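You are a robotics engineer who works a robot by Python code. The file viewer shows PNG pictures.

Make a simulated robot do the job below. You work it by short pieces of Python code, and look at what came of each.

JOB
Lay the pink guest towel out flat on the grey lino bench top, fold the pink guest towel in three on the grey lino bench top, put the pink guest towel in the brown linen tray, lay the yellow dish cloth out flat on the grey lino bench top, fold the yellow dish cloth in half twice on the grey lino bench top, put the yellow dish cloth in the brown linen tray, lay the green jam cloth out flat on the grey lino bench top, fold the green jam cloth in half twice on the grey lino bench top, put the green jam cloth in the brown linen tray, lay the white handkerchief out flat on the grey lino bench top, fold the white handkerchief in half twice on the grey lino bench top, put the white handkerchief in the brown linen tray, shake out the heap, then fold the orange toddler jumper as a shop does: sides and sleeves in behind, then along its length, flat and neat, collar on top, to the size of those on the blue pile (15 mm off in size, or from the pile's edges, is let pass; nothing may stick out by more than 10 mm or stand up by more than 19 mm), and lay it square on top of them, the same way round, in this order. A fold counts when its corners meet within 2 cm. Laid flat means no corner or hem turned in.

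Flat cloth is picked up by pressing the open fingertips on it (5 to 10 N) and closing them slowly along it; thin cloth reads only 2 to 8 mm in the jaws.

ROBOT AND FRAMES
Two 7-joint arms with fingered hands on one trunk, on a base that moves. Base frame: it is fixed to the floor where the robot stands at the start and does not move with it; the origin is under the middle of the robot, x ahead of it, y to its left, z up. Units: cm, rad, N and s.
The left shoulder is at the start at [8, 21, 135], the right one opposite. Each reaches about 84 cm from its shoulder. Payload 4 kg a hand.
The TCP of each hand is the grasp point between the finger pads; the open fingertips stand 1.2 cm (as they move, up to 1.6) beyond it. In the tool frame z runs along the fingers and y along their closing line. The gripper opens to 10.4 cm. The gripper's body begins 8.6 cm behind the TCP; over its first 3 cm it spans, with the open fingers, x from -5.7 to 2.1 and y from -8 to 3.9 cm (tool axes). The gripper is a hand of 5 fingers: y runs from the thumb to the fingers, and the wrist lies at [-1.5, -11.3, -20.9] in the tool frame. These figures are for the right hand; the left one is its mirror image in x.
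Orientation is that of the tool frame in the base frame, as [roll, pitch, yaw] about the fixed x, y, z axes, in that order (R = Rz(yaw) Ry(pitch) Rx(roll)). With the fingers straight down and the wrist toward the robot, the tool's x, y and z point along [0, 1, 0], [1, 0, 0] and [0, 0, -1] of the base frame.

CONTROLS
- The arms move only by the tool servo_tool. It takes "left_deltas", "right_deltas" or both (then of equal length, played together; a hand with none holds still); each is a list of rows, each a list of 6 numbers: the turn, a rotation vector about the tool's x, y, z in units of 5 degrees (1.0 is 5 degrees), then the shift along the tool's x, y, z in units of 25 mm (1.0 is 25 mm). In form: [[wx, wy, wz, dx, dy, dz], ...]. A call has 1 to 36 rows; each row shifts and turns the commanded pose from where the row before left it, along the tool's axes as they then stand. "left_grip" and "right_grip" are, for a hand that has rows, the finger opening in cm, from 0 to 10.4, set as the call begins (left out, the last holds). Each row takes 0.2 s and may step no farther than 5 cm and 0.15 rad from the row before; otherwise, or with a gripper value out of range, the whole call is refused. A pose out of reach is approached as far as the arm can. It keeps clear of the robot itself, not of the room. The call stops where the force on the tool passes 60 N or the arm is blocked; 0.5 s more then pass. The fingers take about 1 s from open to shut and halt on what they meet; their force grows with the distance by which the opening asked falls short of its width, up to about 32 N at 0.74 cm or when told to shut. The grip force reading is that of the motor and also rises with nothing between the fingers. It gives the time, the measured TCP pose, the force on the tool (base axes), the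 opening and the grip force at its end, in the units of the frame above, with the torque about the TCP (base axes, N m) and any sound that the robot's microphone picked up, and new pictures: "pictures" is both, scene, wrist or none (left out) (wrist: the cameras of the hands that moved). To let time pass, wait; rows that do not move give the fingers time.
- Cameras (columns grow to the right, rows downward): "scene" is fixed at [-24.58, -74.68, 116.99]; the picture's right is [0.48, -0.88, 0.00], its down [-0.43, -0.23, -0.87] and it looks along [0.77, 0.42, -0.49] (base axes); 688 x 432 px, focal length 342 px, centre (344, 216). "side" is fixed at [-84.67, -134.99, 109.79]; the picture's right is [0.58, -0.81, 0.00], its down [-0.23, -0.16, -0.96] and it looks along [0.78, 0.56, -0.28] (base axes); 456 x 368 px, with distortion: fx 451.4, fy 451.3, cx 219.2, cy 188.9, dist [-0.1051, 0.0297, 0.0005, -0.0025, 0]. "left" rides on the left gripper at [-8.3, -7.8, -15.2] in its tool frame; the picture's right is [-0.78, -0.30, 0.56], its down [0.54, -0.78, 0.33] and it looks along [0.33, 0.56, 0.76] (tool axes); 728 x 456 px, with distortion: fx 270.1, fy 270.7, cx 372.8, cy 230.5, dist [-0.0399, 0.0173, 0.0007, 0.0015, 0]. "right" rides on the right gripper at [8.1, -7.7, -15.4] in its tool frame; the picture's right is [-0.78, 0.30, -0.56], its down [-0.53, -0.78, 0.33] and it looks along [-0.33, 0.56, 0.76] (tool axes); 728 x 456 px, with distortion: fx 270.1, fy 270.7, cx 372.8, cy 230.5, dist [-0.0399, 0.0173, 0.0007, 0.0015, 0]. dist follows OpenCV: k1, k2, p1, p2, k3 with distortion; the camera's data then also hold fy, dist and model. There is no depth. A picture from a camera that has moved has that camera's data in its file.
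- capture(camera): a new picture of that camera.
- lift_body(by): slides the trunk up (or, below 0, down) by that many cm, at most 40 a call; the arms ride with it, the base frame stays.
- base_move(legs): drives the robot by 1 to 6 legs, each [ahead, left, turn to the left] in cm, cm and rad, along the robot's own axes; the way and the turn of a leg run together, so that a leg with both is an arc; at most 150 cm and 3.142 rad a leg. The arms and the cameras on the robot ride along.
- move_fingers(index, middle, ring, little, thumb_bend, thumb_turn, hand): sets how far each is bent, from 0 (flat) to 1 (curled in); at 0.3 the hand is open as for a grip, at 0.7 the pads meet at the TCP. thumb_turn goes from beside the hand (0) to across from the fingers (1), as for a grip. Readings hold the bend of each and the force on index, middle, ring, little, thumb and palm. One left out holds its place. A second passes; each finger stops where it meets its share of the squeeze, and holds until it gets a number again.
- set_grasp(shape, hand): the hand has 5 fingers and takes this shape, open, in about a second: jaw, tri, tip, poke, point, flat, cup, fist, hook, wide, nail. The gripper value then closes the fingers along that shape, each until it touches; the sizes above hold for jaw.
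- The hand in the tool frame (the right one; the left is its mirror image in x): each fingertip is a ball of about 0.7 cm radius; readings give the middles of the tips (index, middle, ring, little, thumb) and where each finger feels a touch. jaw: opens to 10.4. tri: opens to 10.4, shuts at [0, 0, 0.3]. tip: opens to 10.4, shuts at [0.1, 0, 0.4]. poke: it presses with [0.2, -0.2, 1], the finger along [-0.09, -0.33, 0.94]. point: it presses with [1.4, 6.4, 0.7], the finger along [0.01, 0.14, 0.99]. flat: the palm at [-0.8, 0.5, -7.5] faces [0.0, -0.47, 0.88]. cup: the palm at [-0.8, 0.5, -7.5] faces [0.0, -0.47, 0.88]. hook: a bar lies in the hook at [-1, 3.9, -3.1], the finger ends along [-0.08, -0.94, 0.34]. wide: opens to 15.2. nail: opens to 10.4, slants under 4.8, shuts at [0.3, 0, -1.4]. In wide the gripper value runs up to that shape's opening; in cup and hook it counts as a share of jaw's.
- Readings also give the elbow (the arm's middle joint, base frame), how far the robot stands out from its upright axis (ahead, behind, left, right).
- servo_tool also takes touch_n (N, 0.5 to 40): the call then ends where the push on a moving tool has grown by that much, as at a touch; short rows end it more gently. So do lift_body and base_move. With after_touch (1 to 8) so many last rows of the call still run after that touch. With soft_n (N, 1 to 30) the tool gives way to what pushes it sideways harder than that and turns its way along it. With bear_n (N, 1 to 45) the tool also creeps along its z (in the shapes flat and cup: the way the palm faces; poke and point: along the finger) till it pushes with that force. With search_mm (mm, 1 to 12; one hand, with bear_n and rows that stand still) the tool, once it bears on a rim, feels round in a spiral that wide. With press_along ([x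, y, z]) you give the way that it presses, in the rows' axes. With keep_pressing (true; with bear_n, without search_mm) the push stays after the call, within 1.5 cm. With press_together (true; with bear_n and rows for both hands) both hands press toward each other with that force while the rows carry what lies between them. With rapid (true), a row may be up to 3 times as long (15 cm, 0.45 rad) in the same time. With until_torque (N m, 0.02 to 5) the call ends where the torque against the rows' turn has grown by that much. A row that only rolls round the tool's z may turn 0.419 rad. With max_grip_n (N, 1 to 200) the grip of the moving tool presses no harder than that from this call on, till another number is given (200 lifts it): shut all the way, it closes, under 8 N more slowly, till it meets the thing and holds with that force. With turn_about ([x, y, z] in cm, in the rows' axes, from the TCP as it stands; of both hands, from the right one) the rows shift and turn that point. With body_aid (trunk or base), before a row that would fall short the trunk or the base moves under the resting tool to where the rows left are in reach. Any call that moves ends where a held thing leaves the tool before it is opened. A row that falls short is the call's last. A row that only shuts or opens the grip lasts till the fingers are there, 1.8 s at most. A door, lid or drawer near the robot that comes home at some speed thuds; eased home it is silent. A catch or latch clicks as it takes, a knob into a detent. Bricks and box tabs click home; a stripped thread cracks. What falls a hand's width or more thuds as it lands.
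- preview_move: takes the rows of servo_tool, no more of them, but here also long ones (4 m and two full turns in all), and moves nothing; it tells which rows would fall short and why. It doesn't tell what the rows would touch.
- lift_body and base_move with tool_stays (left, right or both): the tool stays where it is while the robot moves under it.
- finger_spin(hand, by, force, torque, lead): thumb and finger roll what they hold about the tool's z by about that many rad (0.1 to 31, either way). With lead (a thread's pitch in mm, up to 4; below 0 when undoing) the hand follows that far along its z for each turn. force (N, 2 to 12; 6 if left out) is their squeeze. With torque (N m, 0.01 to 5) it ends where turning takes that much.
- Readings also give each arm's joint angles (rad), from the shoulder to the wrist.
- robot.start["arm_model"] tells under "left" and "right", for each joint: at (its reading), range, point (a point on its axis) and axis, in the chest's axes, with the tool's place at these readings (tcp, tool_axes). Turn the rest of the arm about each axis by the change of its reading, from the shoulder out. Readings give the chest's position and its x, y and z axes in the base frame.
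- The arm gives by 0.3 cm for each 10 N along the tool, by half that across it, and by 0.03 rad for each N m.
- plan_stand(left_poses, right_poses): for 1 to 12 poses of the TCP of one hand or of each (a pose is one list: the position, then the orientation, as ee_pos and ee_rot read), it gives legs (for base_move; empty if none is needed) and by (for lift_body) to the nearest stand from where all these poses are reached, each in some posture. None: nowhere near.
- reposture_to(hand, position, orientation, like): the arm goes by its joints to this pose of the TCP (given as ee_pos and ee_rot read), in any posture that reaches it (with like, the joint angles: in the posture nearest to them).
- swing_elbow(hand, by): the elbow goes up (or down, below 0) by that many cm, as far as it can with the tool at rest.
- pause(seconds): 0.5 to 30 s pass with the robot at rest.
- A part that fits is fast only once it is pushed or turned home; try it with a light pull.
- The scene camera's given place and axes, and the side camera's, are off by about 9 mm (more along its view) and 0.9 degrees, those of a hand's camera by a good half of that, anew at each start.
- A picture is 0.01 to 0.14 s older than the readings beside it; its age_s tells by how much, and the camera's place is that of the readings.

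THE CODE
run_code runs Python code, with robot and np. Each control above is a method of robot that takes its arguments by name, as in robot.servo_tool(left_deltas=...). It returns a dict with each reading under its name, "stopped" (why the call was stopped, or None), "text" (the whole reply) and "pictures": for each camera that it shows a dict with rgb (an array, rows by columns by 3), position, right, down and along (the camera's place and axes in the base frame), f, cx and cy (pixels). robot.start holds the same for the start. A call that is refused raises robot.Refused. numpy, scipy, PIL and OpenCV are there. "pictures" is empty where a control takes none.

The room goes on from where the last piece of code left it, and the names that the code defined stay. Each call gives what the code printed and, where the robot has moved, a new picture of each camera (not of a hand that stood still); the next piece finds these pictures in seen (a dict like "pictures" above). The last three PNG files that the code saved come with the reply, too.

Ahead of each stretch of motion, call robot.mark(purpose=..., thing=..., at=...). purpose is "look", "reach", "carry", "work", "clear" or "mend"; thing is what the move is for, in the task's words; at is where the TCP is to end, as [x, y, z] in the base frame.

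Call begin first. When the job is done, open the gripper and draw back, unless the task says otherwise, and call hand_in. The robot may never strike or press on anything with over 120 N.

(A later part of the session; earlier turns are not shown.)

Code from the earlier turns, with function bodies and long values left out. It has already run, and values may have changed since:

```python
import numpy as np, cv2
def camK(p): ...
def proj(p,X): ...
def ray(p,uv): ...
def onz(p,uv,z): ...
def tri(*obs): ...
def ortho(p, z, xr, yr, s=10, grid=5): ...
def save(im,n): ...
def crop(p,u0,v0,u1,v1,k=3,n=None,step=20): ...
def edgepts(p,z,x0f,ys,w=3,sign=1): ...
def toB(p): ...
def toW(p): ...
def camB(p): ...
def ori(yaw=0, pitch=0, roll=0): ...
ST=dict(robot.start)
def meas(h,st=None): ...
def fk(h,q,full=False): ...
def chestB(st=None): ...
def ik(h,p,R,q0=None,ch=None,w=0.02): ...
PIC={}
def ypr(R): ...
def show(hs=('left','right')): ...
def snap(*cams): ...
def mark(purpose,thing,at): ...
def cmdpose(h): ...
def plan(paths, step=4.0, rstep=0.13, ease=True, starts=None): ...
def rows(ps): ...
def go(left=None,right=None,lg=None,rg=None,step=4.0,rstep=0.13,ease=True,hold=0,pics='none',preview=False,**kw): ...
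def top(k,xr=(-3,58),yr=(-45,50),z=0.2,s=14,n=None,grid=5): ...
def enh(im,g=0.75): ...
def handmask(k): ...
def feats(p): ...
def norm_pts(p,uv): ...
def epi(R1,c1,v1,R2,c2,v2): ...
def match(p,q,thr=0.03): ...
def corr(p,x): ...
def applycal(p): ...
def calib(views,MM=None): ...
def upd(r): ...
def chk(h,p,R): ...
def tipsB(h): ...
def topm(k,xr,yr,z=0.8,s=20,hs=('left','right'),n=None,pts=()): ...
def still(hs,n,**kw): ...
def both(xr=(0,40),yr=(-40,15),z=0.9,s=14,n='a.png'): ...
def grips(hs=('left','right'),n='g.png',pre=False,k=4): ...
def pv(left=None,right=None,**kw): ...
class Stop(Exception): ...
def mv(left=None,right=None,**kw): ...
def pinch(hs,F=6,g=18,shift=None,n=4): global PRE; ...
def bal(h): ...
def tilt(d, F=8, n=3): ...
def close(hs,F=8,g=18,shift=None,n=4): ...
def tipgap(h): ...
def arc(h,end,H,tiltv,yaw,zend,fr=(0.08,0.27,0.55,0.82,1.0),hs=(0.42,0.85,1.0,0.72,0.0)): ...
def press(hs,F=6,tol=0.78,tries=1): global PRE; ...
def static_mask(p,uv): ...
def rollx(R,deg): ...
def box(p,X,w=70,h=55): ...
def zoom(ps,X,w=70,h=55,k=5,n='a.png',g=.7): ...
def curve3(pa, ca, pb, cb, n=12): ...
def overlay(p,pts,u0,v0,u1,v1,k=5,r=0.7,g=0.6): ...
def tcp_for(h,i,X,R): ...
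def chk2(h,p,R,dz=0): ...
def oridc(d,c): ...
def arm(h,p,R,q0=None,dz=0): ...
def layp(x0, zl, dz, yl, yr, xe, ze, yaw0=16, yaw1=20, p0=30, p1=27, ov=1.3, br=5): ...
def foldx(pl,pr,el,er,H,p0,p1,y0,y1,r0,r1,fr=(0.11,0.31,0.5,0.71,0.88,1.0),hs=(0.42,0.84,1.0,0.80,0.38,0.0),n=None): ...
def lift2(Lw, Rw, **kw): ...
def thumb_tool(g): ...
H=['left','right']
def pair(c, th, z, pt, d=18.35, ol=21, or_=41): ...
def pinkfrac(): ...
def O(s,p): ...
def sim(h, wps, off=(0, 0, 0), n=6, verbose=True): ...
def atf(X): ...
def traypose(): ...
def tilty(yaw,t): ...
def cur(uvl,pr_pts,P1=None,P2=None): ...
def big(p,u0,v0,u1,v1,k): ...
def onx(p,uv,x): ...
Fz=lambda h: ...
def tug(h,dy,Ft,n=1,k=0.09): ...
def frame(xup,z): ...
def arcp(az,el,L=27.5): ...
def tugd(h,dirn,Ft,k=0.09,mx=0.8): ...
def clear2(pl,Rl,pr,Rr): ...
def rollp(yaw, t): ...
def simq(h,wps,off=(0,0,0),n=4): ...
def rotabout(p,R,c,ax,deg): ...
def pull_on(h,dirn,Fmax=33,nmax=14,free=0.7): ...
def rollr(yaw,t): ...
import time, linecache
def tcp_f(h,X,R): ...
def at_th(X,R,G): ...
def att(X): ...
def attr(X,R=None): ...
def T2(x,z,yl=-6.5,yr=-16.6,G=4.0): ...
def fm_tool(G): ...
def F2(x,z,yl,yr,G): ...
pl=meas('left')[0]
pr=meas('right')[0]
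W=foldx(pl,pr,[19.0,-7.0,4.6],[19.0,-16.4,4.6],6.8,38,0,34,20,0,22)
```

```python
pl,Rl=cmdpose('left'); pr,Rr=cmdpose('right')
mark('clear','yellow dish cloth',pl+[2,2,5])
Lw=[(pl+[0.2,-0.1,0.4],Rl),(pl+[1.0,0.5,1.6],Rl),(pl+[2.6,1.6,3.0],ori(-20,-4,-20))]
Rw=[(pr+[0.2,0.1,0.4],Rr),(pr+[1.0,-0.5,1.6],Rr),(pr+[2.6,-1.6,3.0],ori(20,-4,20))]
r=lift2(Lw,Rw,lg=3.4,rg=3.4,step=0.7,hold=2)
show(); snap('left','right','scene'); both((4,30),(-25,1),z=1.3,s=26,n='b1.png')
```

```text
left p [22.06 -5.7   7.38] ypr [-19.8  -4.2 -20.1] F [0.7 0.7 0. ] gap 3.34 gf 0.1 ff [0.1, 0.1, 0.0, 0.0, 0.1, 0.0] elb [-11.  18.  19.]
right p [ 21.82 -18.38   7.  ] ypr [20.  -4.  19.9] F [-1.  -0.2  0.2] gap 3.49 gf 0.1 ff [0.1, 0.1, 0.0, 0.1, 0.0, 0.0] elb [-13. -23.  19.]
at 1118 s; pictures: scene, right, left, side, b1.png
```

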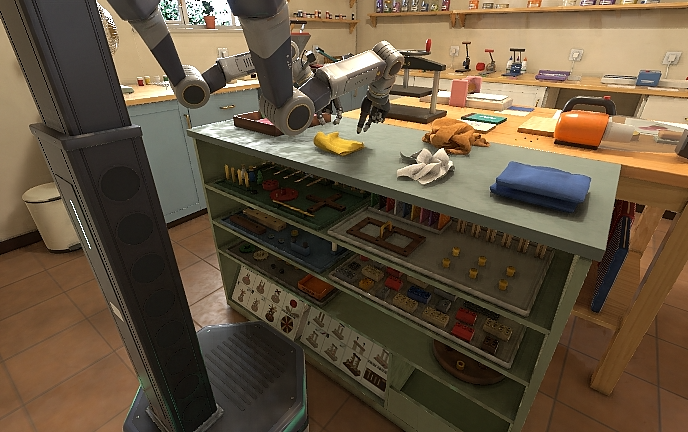

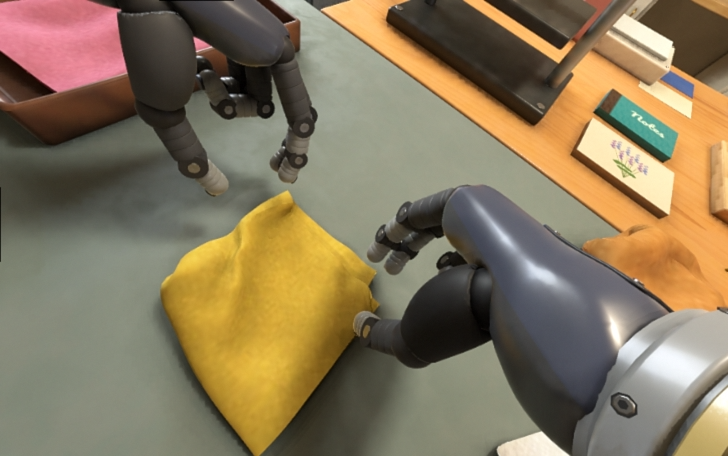

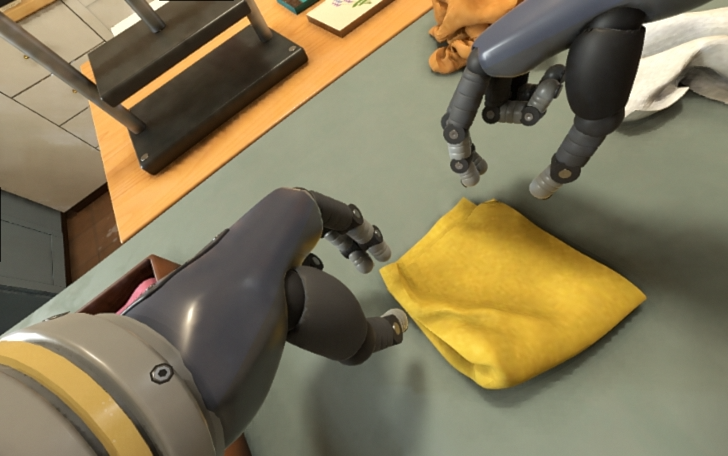

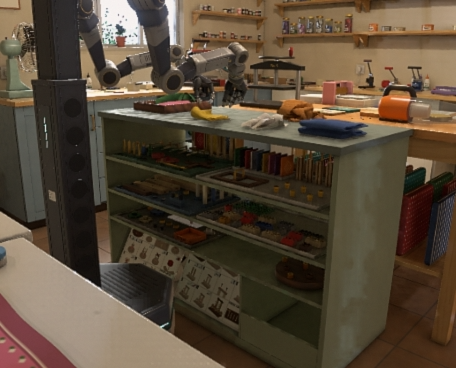

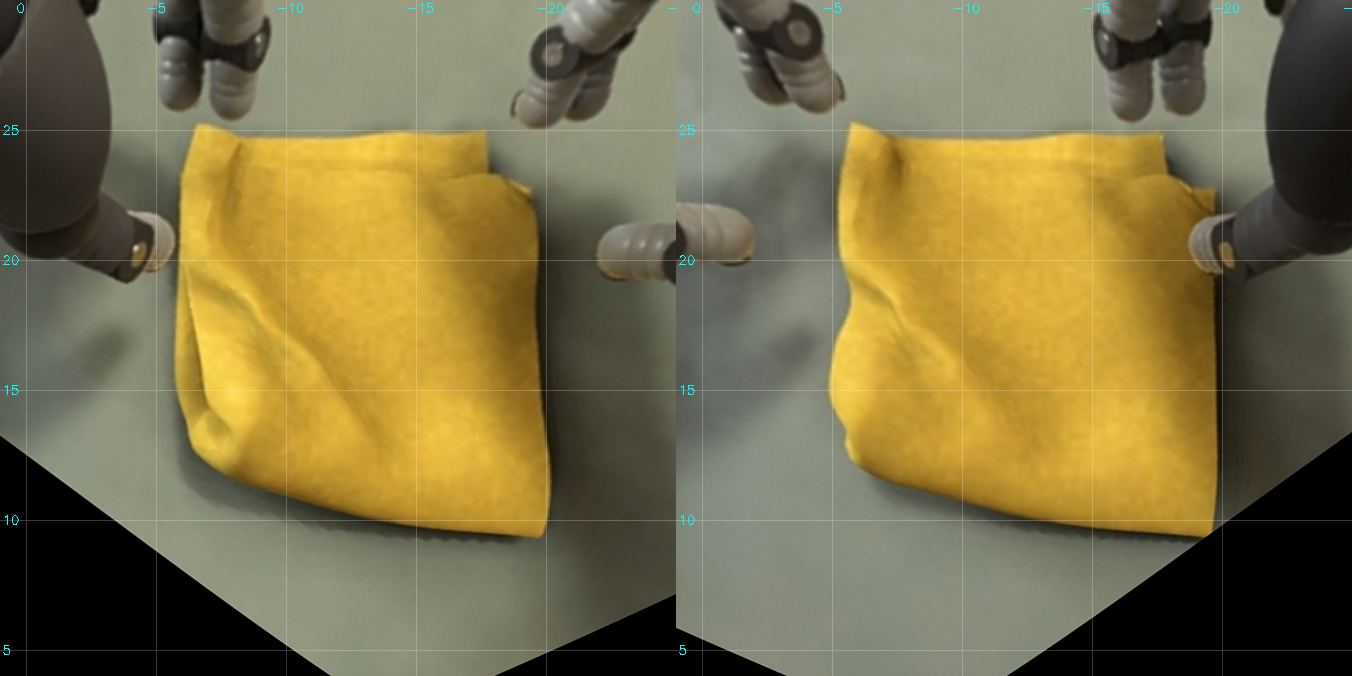

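```python
L,R_=PIC['left'],PIC['right']
save(np.hstack([enh(crop(L,445,180,525,250,10,step=10),1.0),enh(crop(R_,325,255,395,325,10,step=10),1.0)]),'a1.png')
save(np.hstack([enh(crop(PIC['scene'],305,125,375,165,12,step=10),1.0),enh(crop(PIC['side'],185,95,240,135,12,step=10),1.0)]),'c1.png')
print(tri((L,(463,197)),(R_,(376,271))),tri((L,(494,199)),(R_,(372,298))),onz(R_,(380,306),0.75),tri((L,(380,270)),(R_,(288,191))),tri((L,(646,297)),(R_,(262,458))))
```

```text
(array([ 24.92095051, -17.60951254,   1.31580891]), [0.01, 0.01]) (array([ 22.39730153, -18.84772503,   2.18797593]), [0.01, 0.01]) [ 22.81652274 -19.89634229   0.75      ] (array([24.64130238, -6.58316939,  2.61810062]), [0.03, 0.03]) (array([  9.44452396, -19.85612852,   1.1813468 ]), [0.09, 0.09])
at 1118 s; pictures: a1.png, c1.png
```

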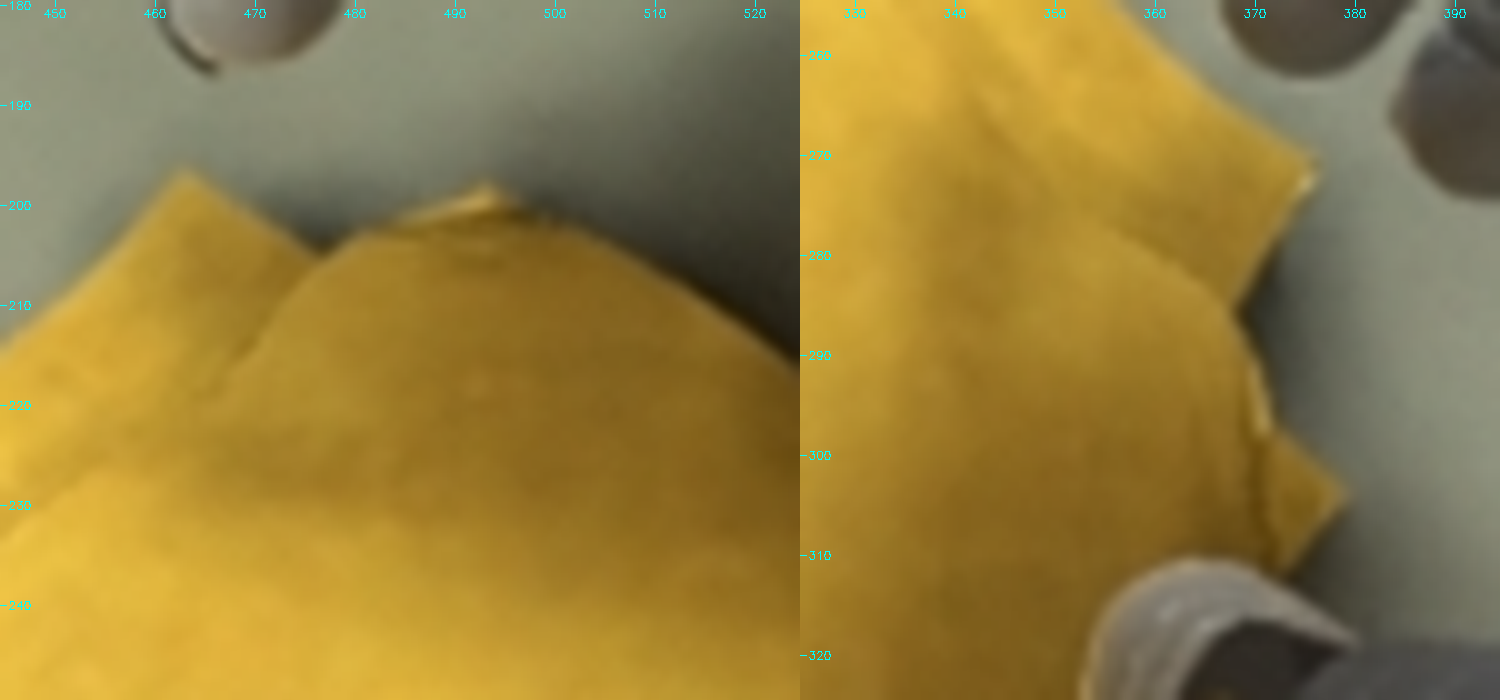

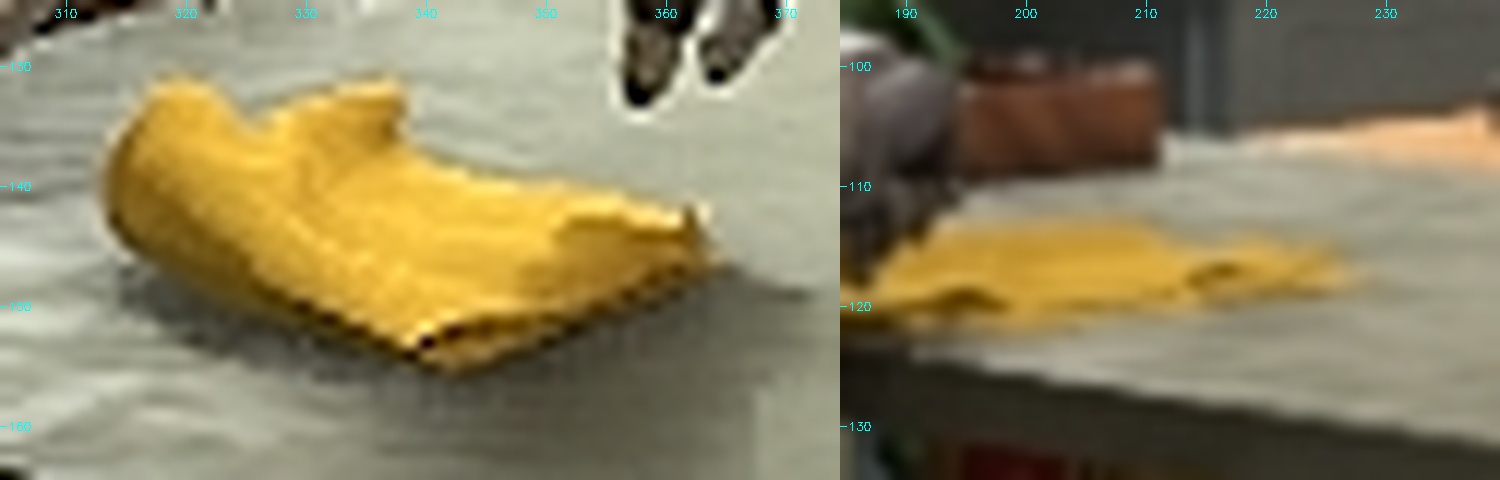

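```python
print(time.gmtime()[3:5])
pr,Rr=cmdpose('right')
Rp=ori(-25,0)
mark('work','yellow dish cloth',[22.3,-8.3,3.3])
mv(left=[([22.3,-8.0,7.3],ori(-23,0,-8)),([22.2,-8.4,5.6],Rp)],right=[(pr+[0,-1.5,0.5],ori(20,-2,12)),([21.5,-22.5,7.5],ori(22,0,5))],lg=0,step=1.0,max_grip_n=12,hold=2)
mv(left=[([22.2,-8.4,3.6],Rp)],step=1.0); still(['left'],4,bear_n=6); show(['left'])
snap('left','right'); both((4,30),(-25,1),z=1.3,s=26,n='b1.png')
```

```text
(13, 35)
left p [22.25 -8.4   2.64] ypr [-25.2   0.    0.1] F [0.4 0.4 0.9] gap 0.01 gf 12.2 ff [0.0, 0.0, 0.0, 0.0, 0.0, 0.1] elb [-11.  17.  19.]
at 1123 s; pictures: scene, right, left, side, b1.png
```

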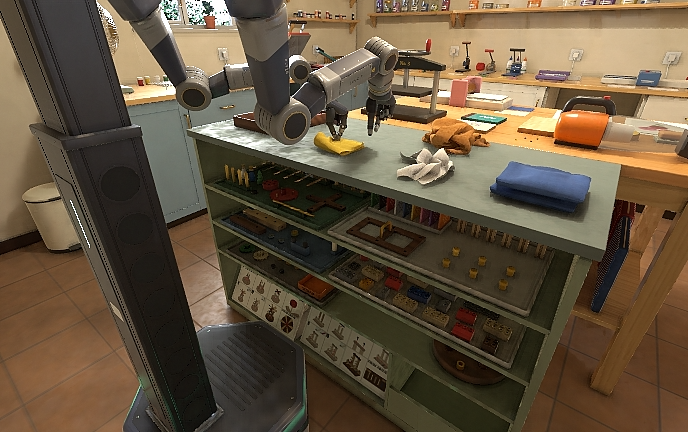

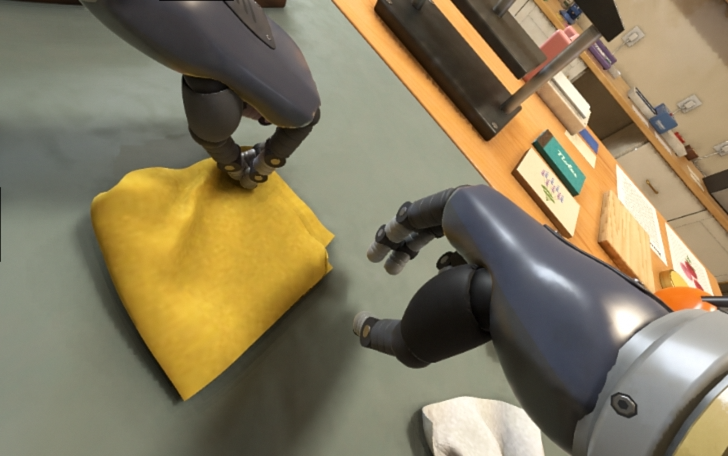

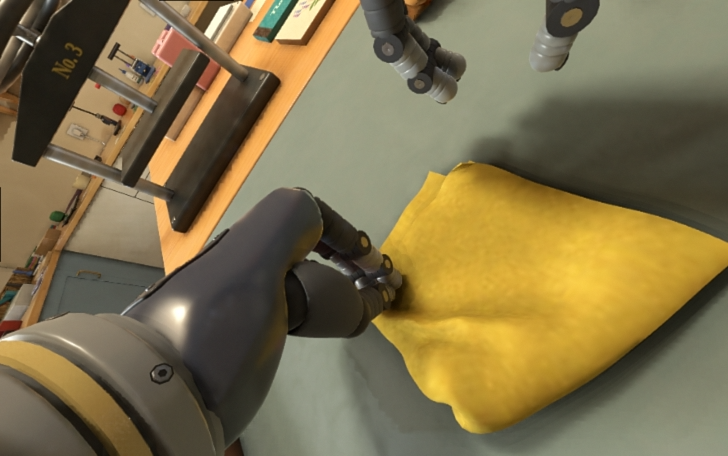

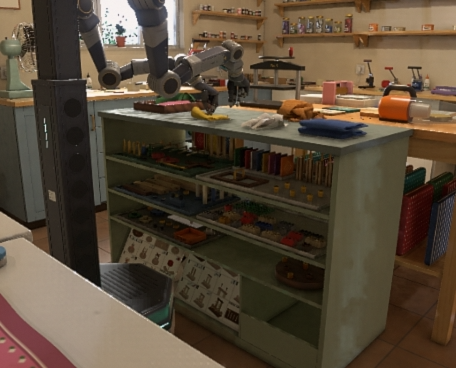

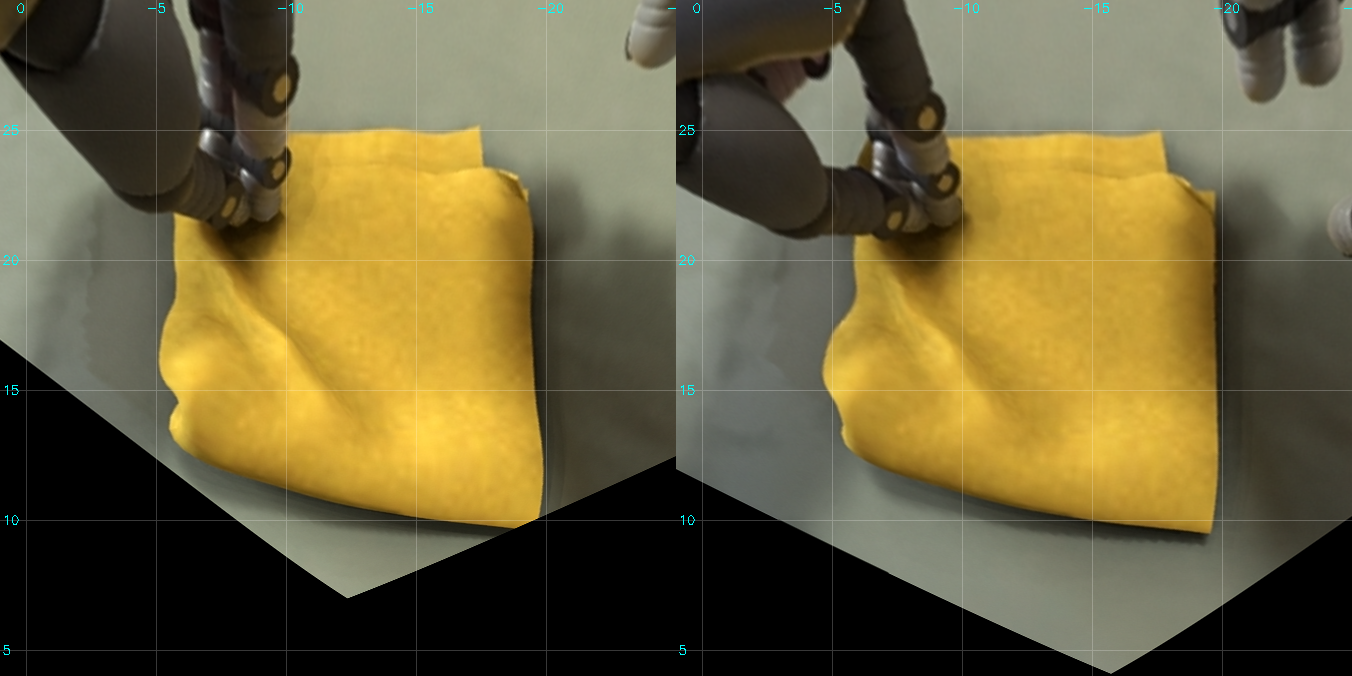

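```python
Rr_=ori(68,14); Gp=2.4
Pp=at_th([14.8,-18.9,2.25],Rr_,Gp)
Rl_=ori(-62,0)
Lw=[([22.0,-8.3,5.0],ori(-30,0)),([17.5,-7.8,7.0],ori(-55,0)),([15.8,-7.8,6.3],Rl_)]
Rw=[([18.5,-22,7.5],ori(45,6,2)),(Pp+[0,-0.5,2.5],Rr_),(Pp,Rr_)]
L2=[([14.8,-7.8,4.4],Rl_),([13.8,-7.9,3.5],Rl_)]
print([round(float(clear2(*a,*b)[0]),1) for a,b in zip(Lw+L2,Rw+Rw[-1:]*2)],simq('left',Lw+L2),simq('right',Rw))
mv(left=Lw,right=Rw,rg=Gp,step=2)
DNr=[float(v) for v in Rr_.T@[0,0,-1]]
still(['right'],4,bear_n=4,press_along=DNr,keep_pressing=True); show(['right']); print(tipsB('right').round(1)[[0,1,4]])
mv(left=L2,step=0.9,hold=1); show(['left'])
snap('left','right','scene'); both((4,30),(-25,1),z=1.3,s=26,n='b1.png')
```

```text
[6.4, 1.4, 0.5, -0.3, -0.3] (0.0, np.float64(0.78), array([-14.,  19.,  17.]), array([ 0.38,  0.49, -0.94,  1.45,  0.72, -1.18, -0.55])) (0.0, np.float64(0.42), array([-18., -25.,  16.]), array([-0.31,  0.35,  0.55,  1.37,  0.7 , -1.51, -1.4 ]))
right p [ 15.58 -17.32   2.93] ypr [67.9 13.8 -0.4] F [ 0.2 -0.4  4.8] gap 2.2 gf 0.0 ff [0.1, 0.1, 0.0, 0.0, 0.0, 0.0] elb [-18. -25.  16.]
[[ 15.4 -15.2   3. ]
 [ 17.2 -15.8   3. ]
 [ 15.  -19.    2.2]]
left p [13.8  -7.92  3.48] ypr [-62.1  -0.1  -0.3] F [ 0.3  0.9 -0.1] gap 0.01 gf 11.9 ff [0.1, 0.0, 0.0, 0.0, 0.0, 0.1] elb [-15.  19.  17.]
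at 1128 s; pictures: scene, right, left, side, b1.png
```

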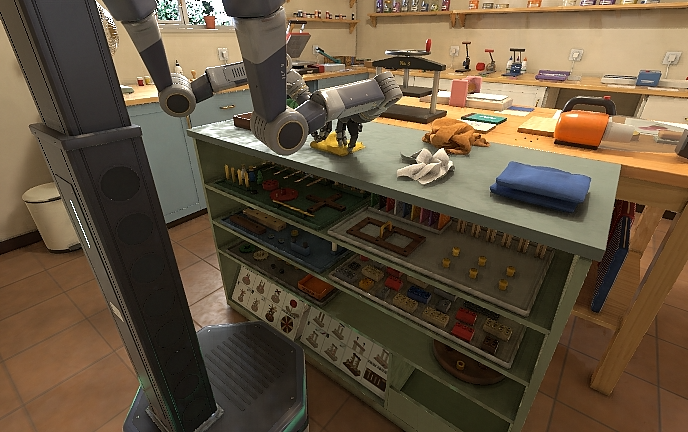

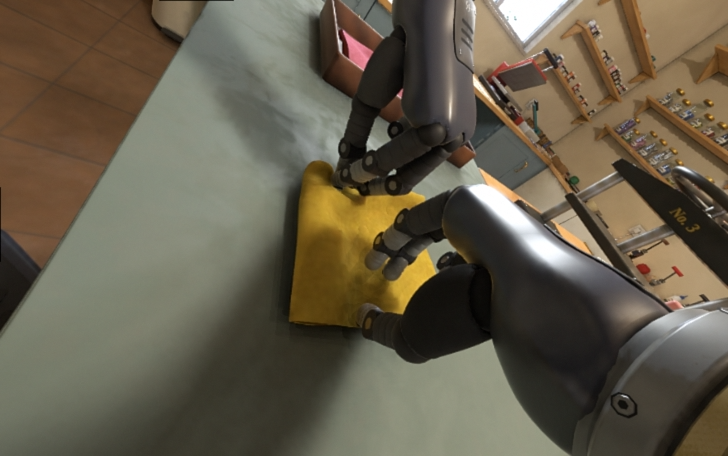

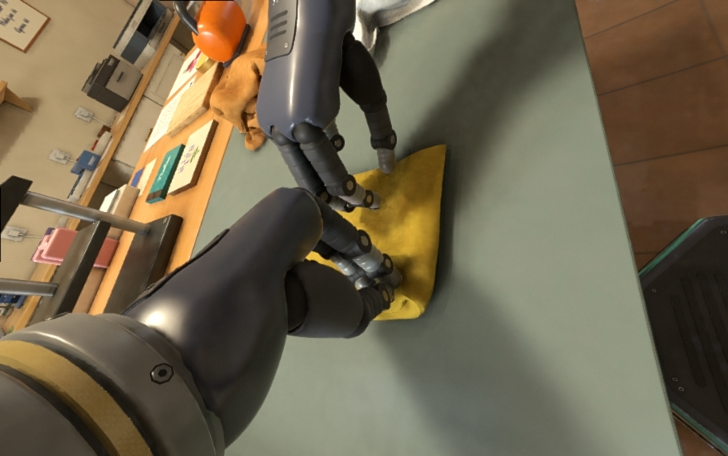

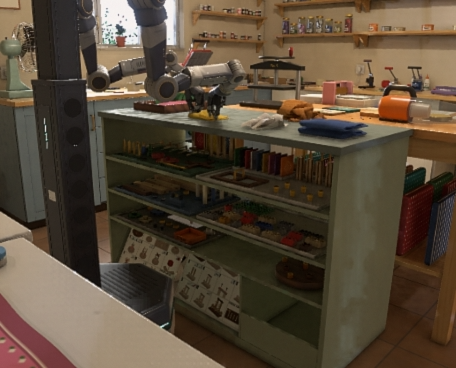

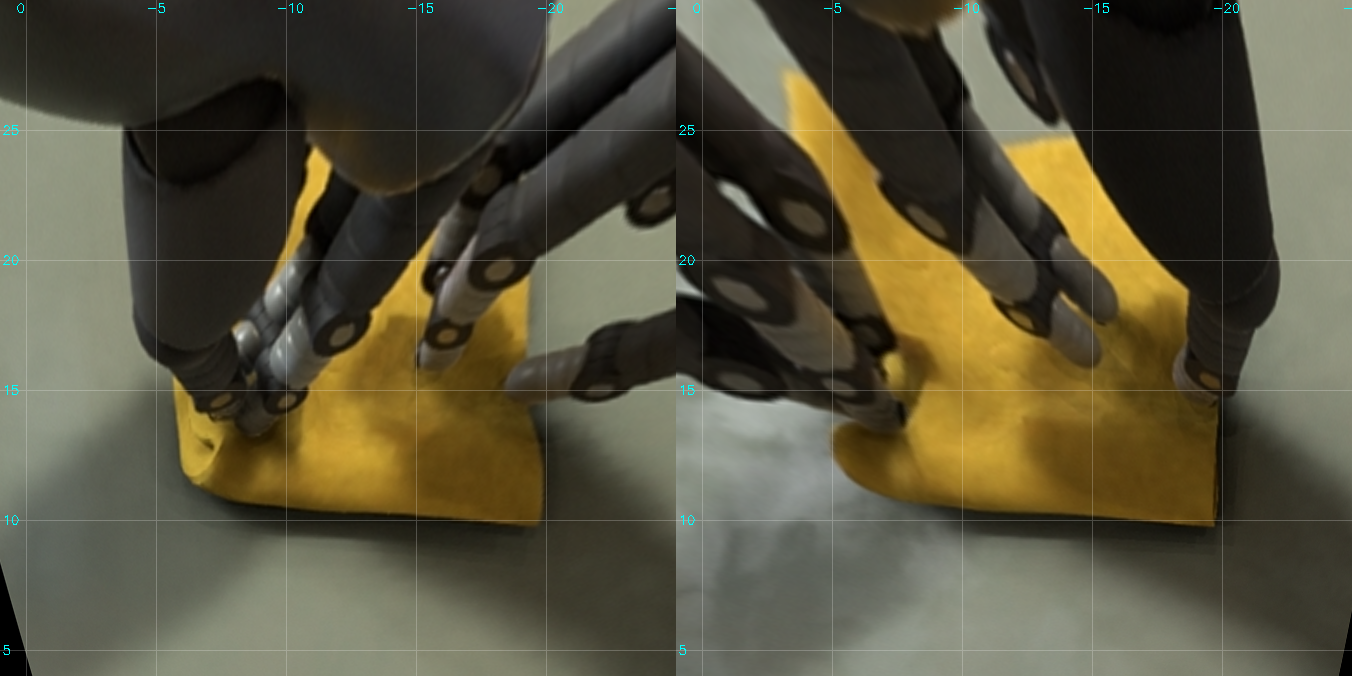

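```python
mv(left=[([12.9,-7.5,3.0],Rl_)],step=0.9); still(['left'],4,bear_n=6); show(['left'])
Rl2=ori(-80,-10); Gl=2.2
idx=np.array([-0.7,(Gl+1.5)/2-0.1,0.4])
Pb=np.array([24.15,-16.7,1.9])-Rl2@idx
Lw=[([13.2,-7.0,5.5],Rl_),([20,-7,7],ori(-68,0)),([24.5,-9.5,6.5],ori(-76,-4)),(Pb+[0.3,0.5,2.2],Rl2)]
print([round(float(clear2(*a,*meas('right'))[0]),1) for a in Lw+[(Pb,Rl2),(Pb+[-0.8,-2.4,0],Rl2)]],simq('left',Lw+[(Pb,Rl2),(Pb+[-0.8,-2.4,0],Rl2)]))
mv(left=Lw[:3],lg=Gl,step=2.2)
snap('left','right','scene'); both((4,30),(-25,1),z=1.3,s=26,n='b1.png'); show()
```

```text
left p [12.9  -7.41  2.35] ypr [-61.9   0.    0.1] F [ 2.  -0.7  4.5] gap 0.01 gf 12.0 ff [0.0, 0.1, 0.0, 0.0, 0.1, 0.0] elb [-16.  19.  17.]
[1.2, 2.5, 2.7, 2.3, 1.7, 0.4] (0.0, np.float64(0.36), array([-1.,  7., 29.]), array([-0.27,  1.08, -0.81,  0.4 ,  1.1 , -1.08, -0.97]))
left p [24.46 -9.7   6.4 ] ypr [-76.1  -4.   -0.1] F [ 0.7 -0.3  0.1] gap 2.33 gf 0.1 ff [0.0, 0.1, 0.0, 0.1, 0.0, 0.0] elb [-2. 15. 26.]
right p [ 15.72 -17.31   2.98] ypr [68.  13.8 -0.4] F [1.  0.  3.4] gap 2.28 gf 0.1 ff [0.0, 0.0, 0.1, 0.0, 0.0, 0.0] elb [-18. -25.  16.]
at 1133 s; pictures: scene, left, side, b1.png
```

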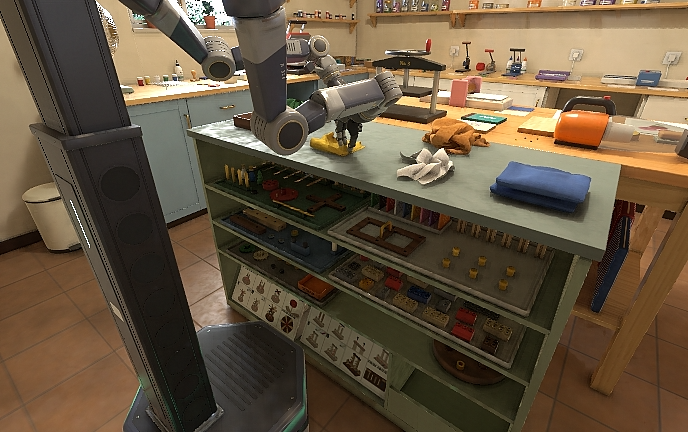

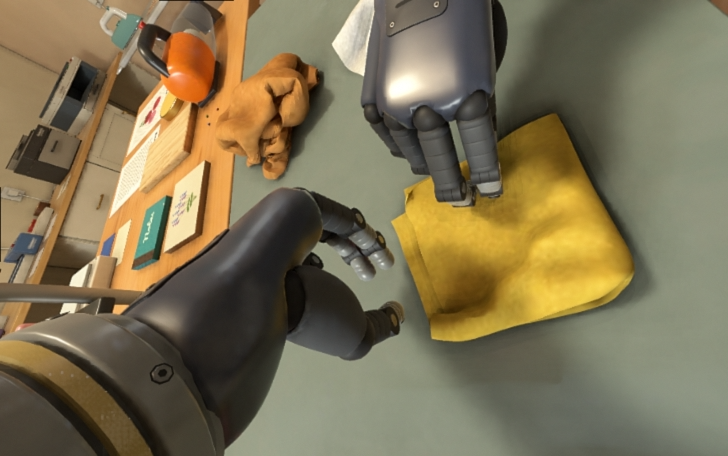

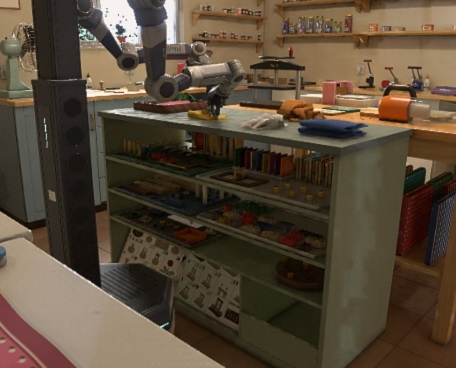

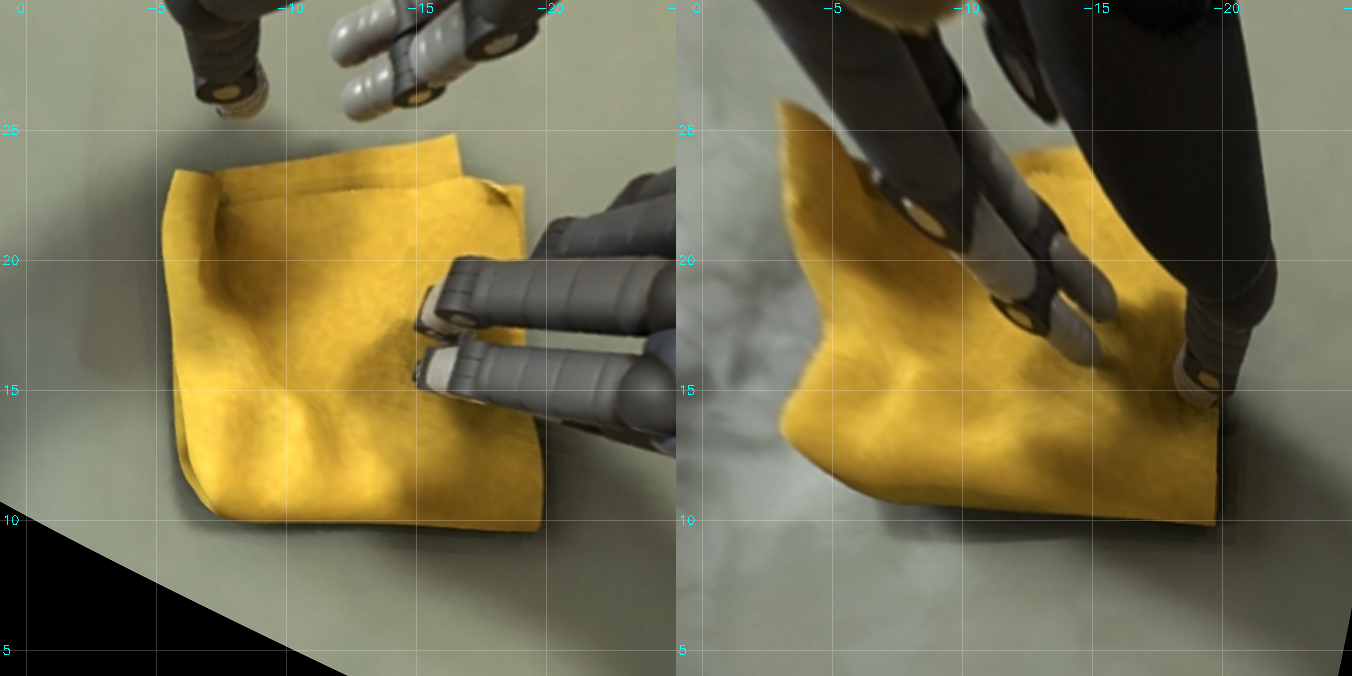

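```python
print(ST['left_fingertips'])
idx=np.array(ST['left_fingertips'][0]); Rl2=ori(-64,-8,0)
def ati(X): return np.array(X,float)-Rl2@idx
Lw=[(ati([24.3,-15.3,4.0]),Rl2),(ati([24.05,-15.75,1.95]),Rl2)]; Le=(ati([23.5,-18.7,1.8]),Rl2)
print([round(float(clear2(*a,*meas('right'))[0]),1) for a in Lw+[Le]],simq('left',Lw+[Le]))
mv(left=Lw,step=1.5)
DNl=[float(v) for v in Rl2.T@[0,0,-1]]
still(['left'],4,bear_n=4,press_along=DNl); show(); print(tipsB('left').round(1)[[0,1,4]])
snap('left'); save(enh(crop(PIC['left'],330,210,470,330,7,step=10),0.9),'a1.png')
```

```text
[[-0.88, 1.82, 0.41], [0.86, 1.85, 0.36], [2.54, -0.64, -5.49], [3.68, -0.78, -6.16], [-0.01, -1.96, 0.37]]
[2.4, 1.7, -0.1] (0.0, np.float64(0.62), array([-2., 10., 27.]), array([-0.17,  0.97, -0.83,  0.65,  0.93, -1.02, -0.57]))
left p [ 24.03 -13.95   2.48] ypr [-64.1  -7.7   0.1] F [-1.8 -1.2  5.3] gap 2.28 gf 0.2 ff [0.0, 0.1, 0.0, 0.0, 0.0, 0.0] elb [-2. 13. 26.]
right p [ 15.44 -17.42   2.95] ypr [68.  13.8 -0.4] F [-0.2 -0.3  3.2] gap 2.32 gf 0.0 ff [0.0, 0.1, 0.0, 0.0, 0.1, 0.0] elb [-18. -25.  16.]
[[ 23.9 -15.8   1.9]
 [ 25.6 -15.2   1.9]
 [ 23.1 -12.2   2.4]]
at 1136 s; pictures: scene, left, side, a1.png
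```

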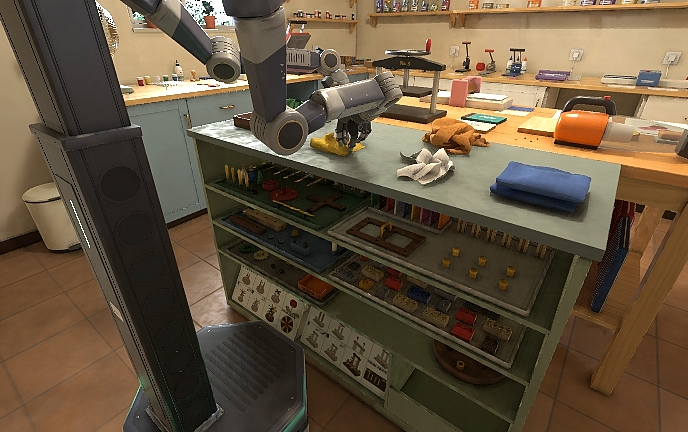

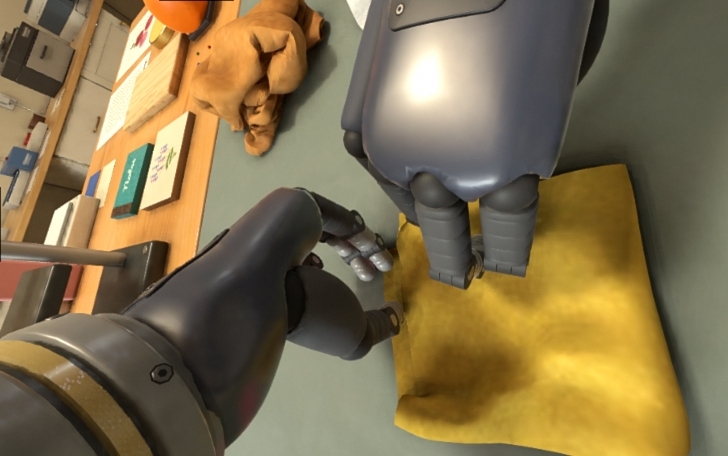

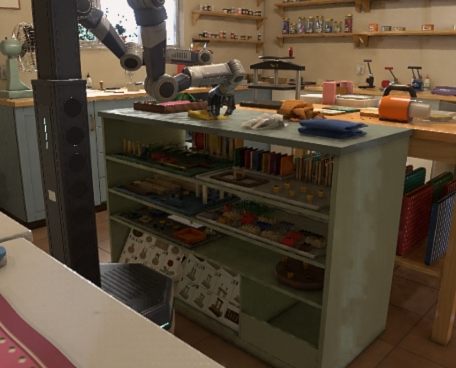

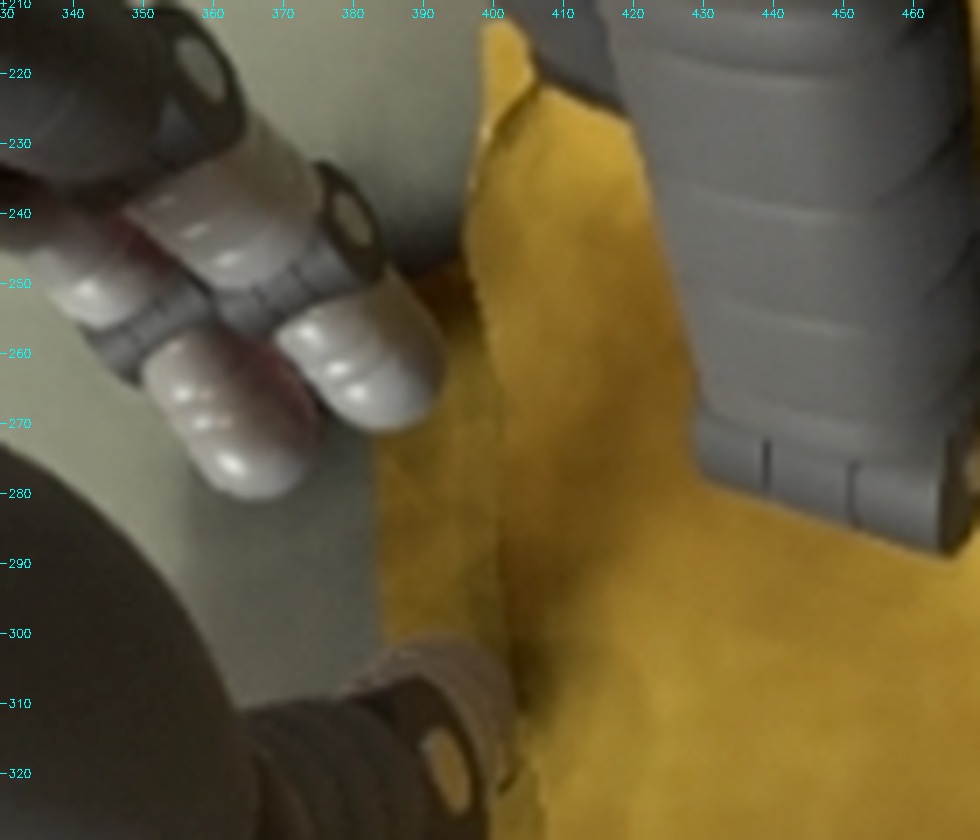

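```python
print(bal('left'))
p,Rm=cmdpose('left'); X=p+Rm@idx
Rl2=ori(-62,-12,0); DNl=[float(v) for v in Rl2.T@[0,0,-1]]
mv(left=[(ati(X+[0,-0.3,0]),Rl2),(ati(X+[-0.3,-2.7,0]),Rl2)],step=0.6,bear_n=4,press_along=DNl); show(); print(tipsB('left').round(1)[[0,1,4]])
snap('left','right'); save(np.hstack([enh(crop(PIC['left'],330,180,560,456,3,step=20),0.9),enh(crop(PIC['right'],260,100,490,376,3),0.9)]),'a1.png')
```

```text
(5.3, 0.7, -0.66)
left p [ 23.71 -16.44   2.77] ypr [-61.8 -12.   -0. ] F [0.2 1.  4.4] gap 2.35 gf 0.1 ff [0.0, 0.1, 0.0, 0.1, 0.1, 0.0] elb [-1.  9. 28.]
right p [ 15.48 -17.46   2.93] ypr [68.1 13.8 -0.3] F [0.1 0.  4.1] gap 2.35 gf 0.2 ff [0.0, 0.0, 0.0, 0.0, 0.0, 0.1] elb [-18. -25.  16.]
[[ 23.7 -18.4   2. ]
 [ 25.3 -17.6   2. ]
 [ 22.8 -14.7   2.8]]
at 1137 s; pictures: scene, left, side, a1.png
```

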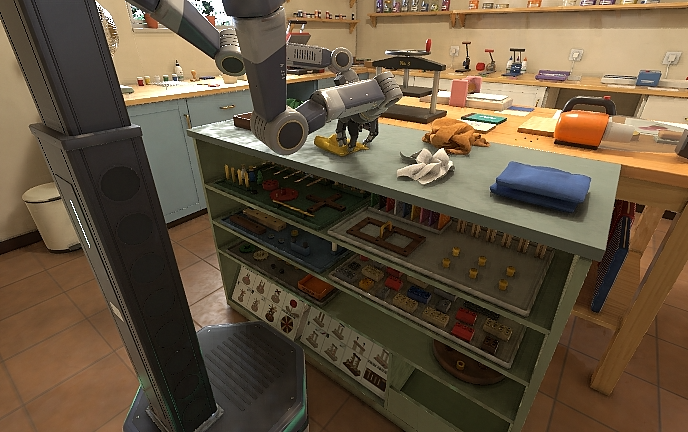

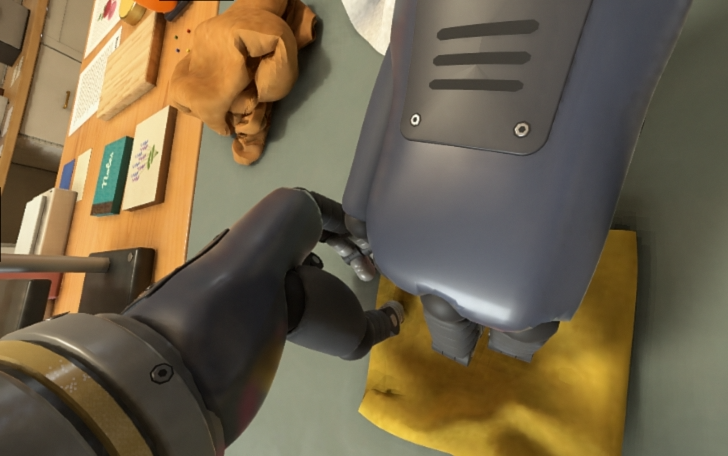

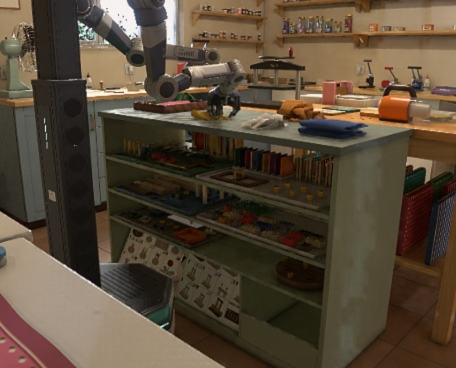

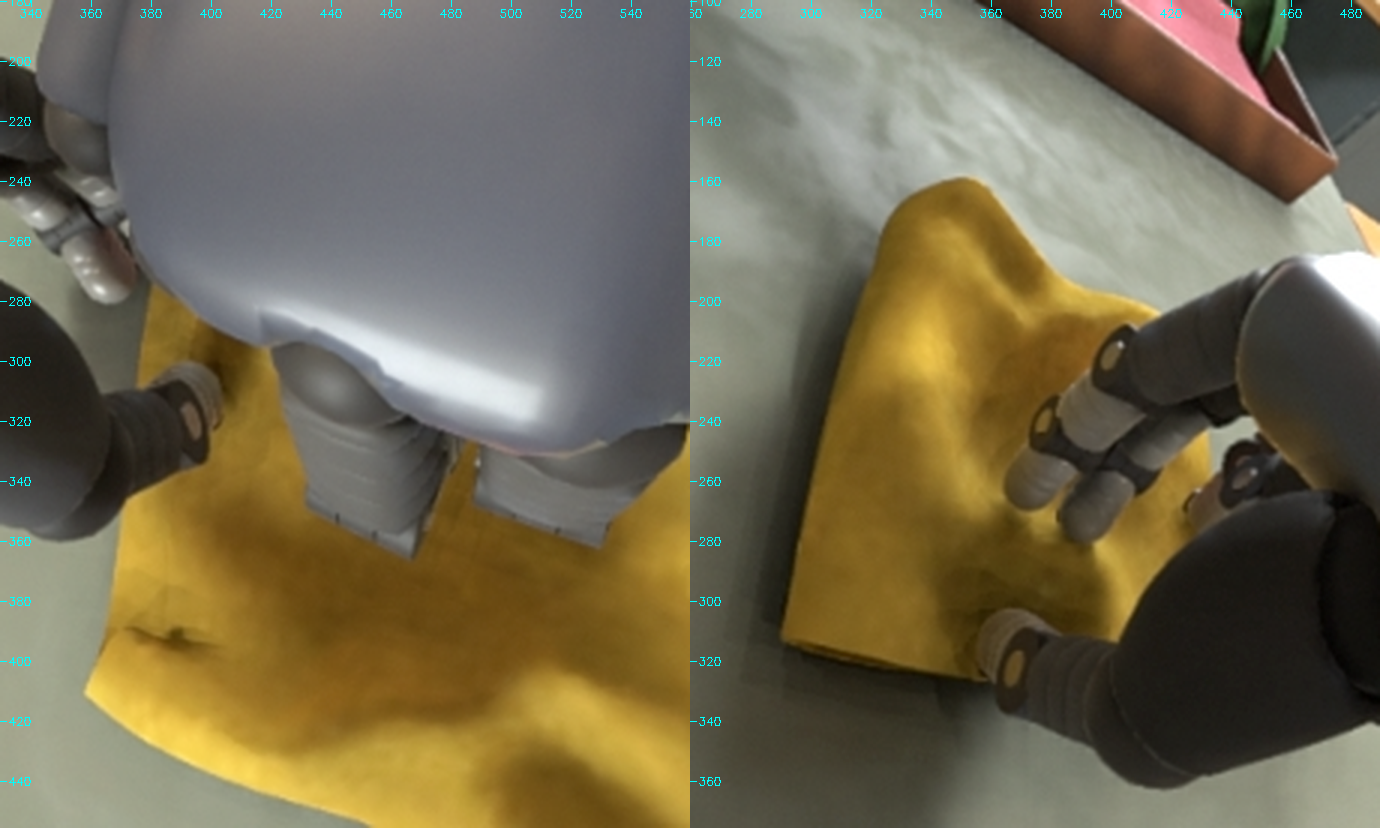

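```python
pr=meas('right')[0]
mark('clear','yellow dish cloth',[17,-26,8])
lift2(None,[(pr+[-0.3,-0.8,2],Rr_),([16.5,-25,7],ori(50,12))],step=2)
snap('left','right'); a=np.hstack([top('left',(6,28),(-24,-2),z=1.3,s=26),top('right',(6,28),(-24,-2),z=1.3,s=26)])
pl=meas('left')[0]
lift2([(pl+[0.2,0,1.8],Rl2),([23.5,-10,7],ori(-55,-2))],None,step=2,hold=2)
snap('left','right','scene'); b=np.hstack([top('left',(6,28),(-24,-2),z=1.3,s=26),top('right',(6,28),(-24,-2),z=1.3,s=26)]); save(np.vstack([a,b]),'b1.png')
```

```text
at 1141 s; pictures: scene, right, left, side, b1.png
```

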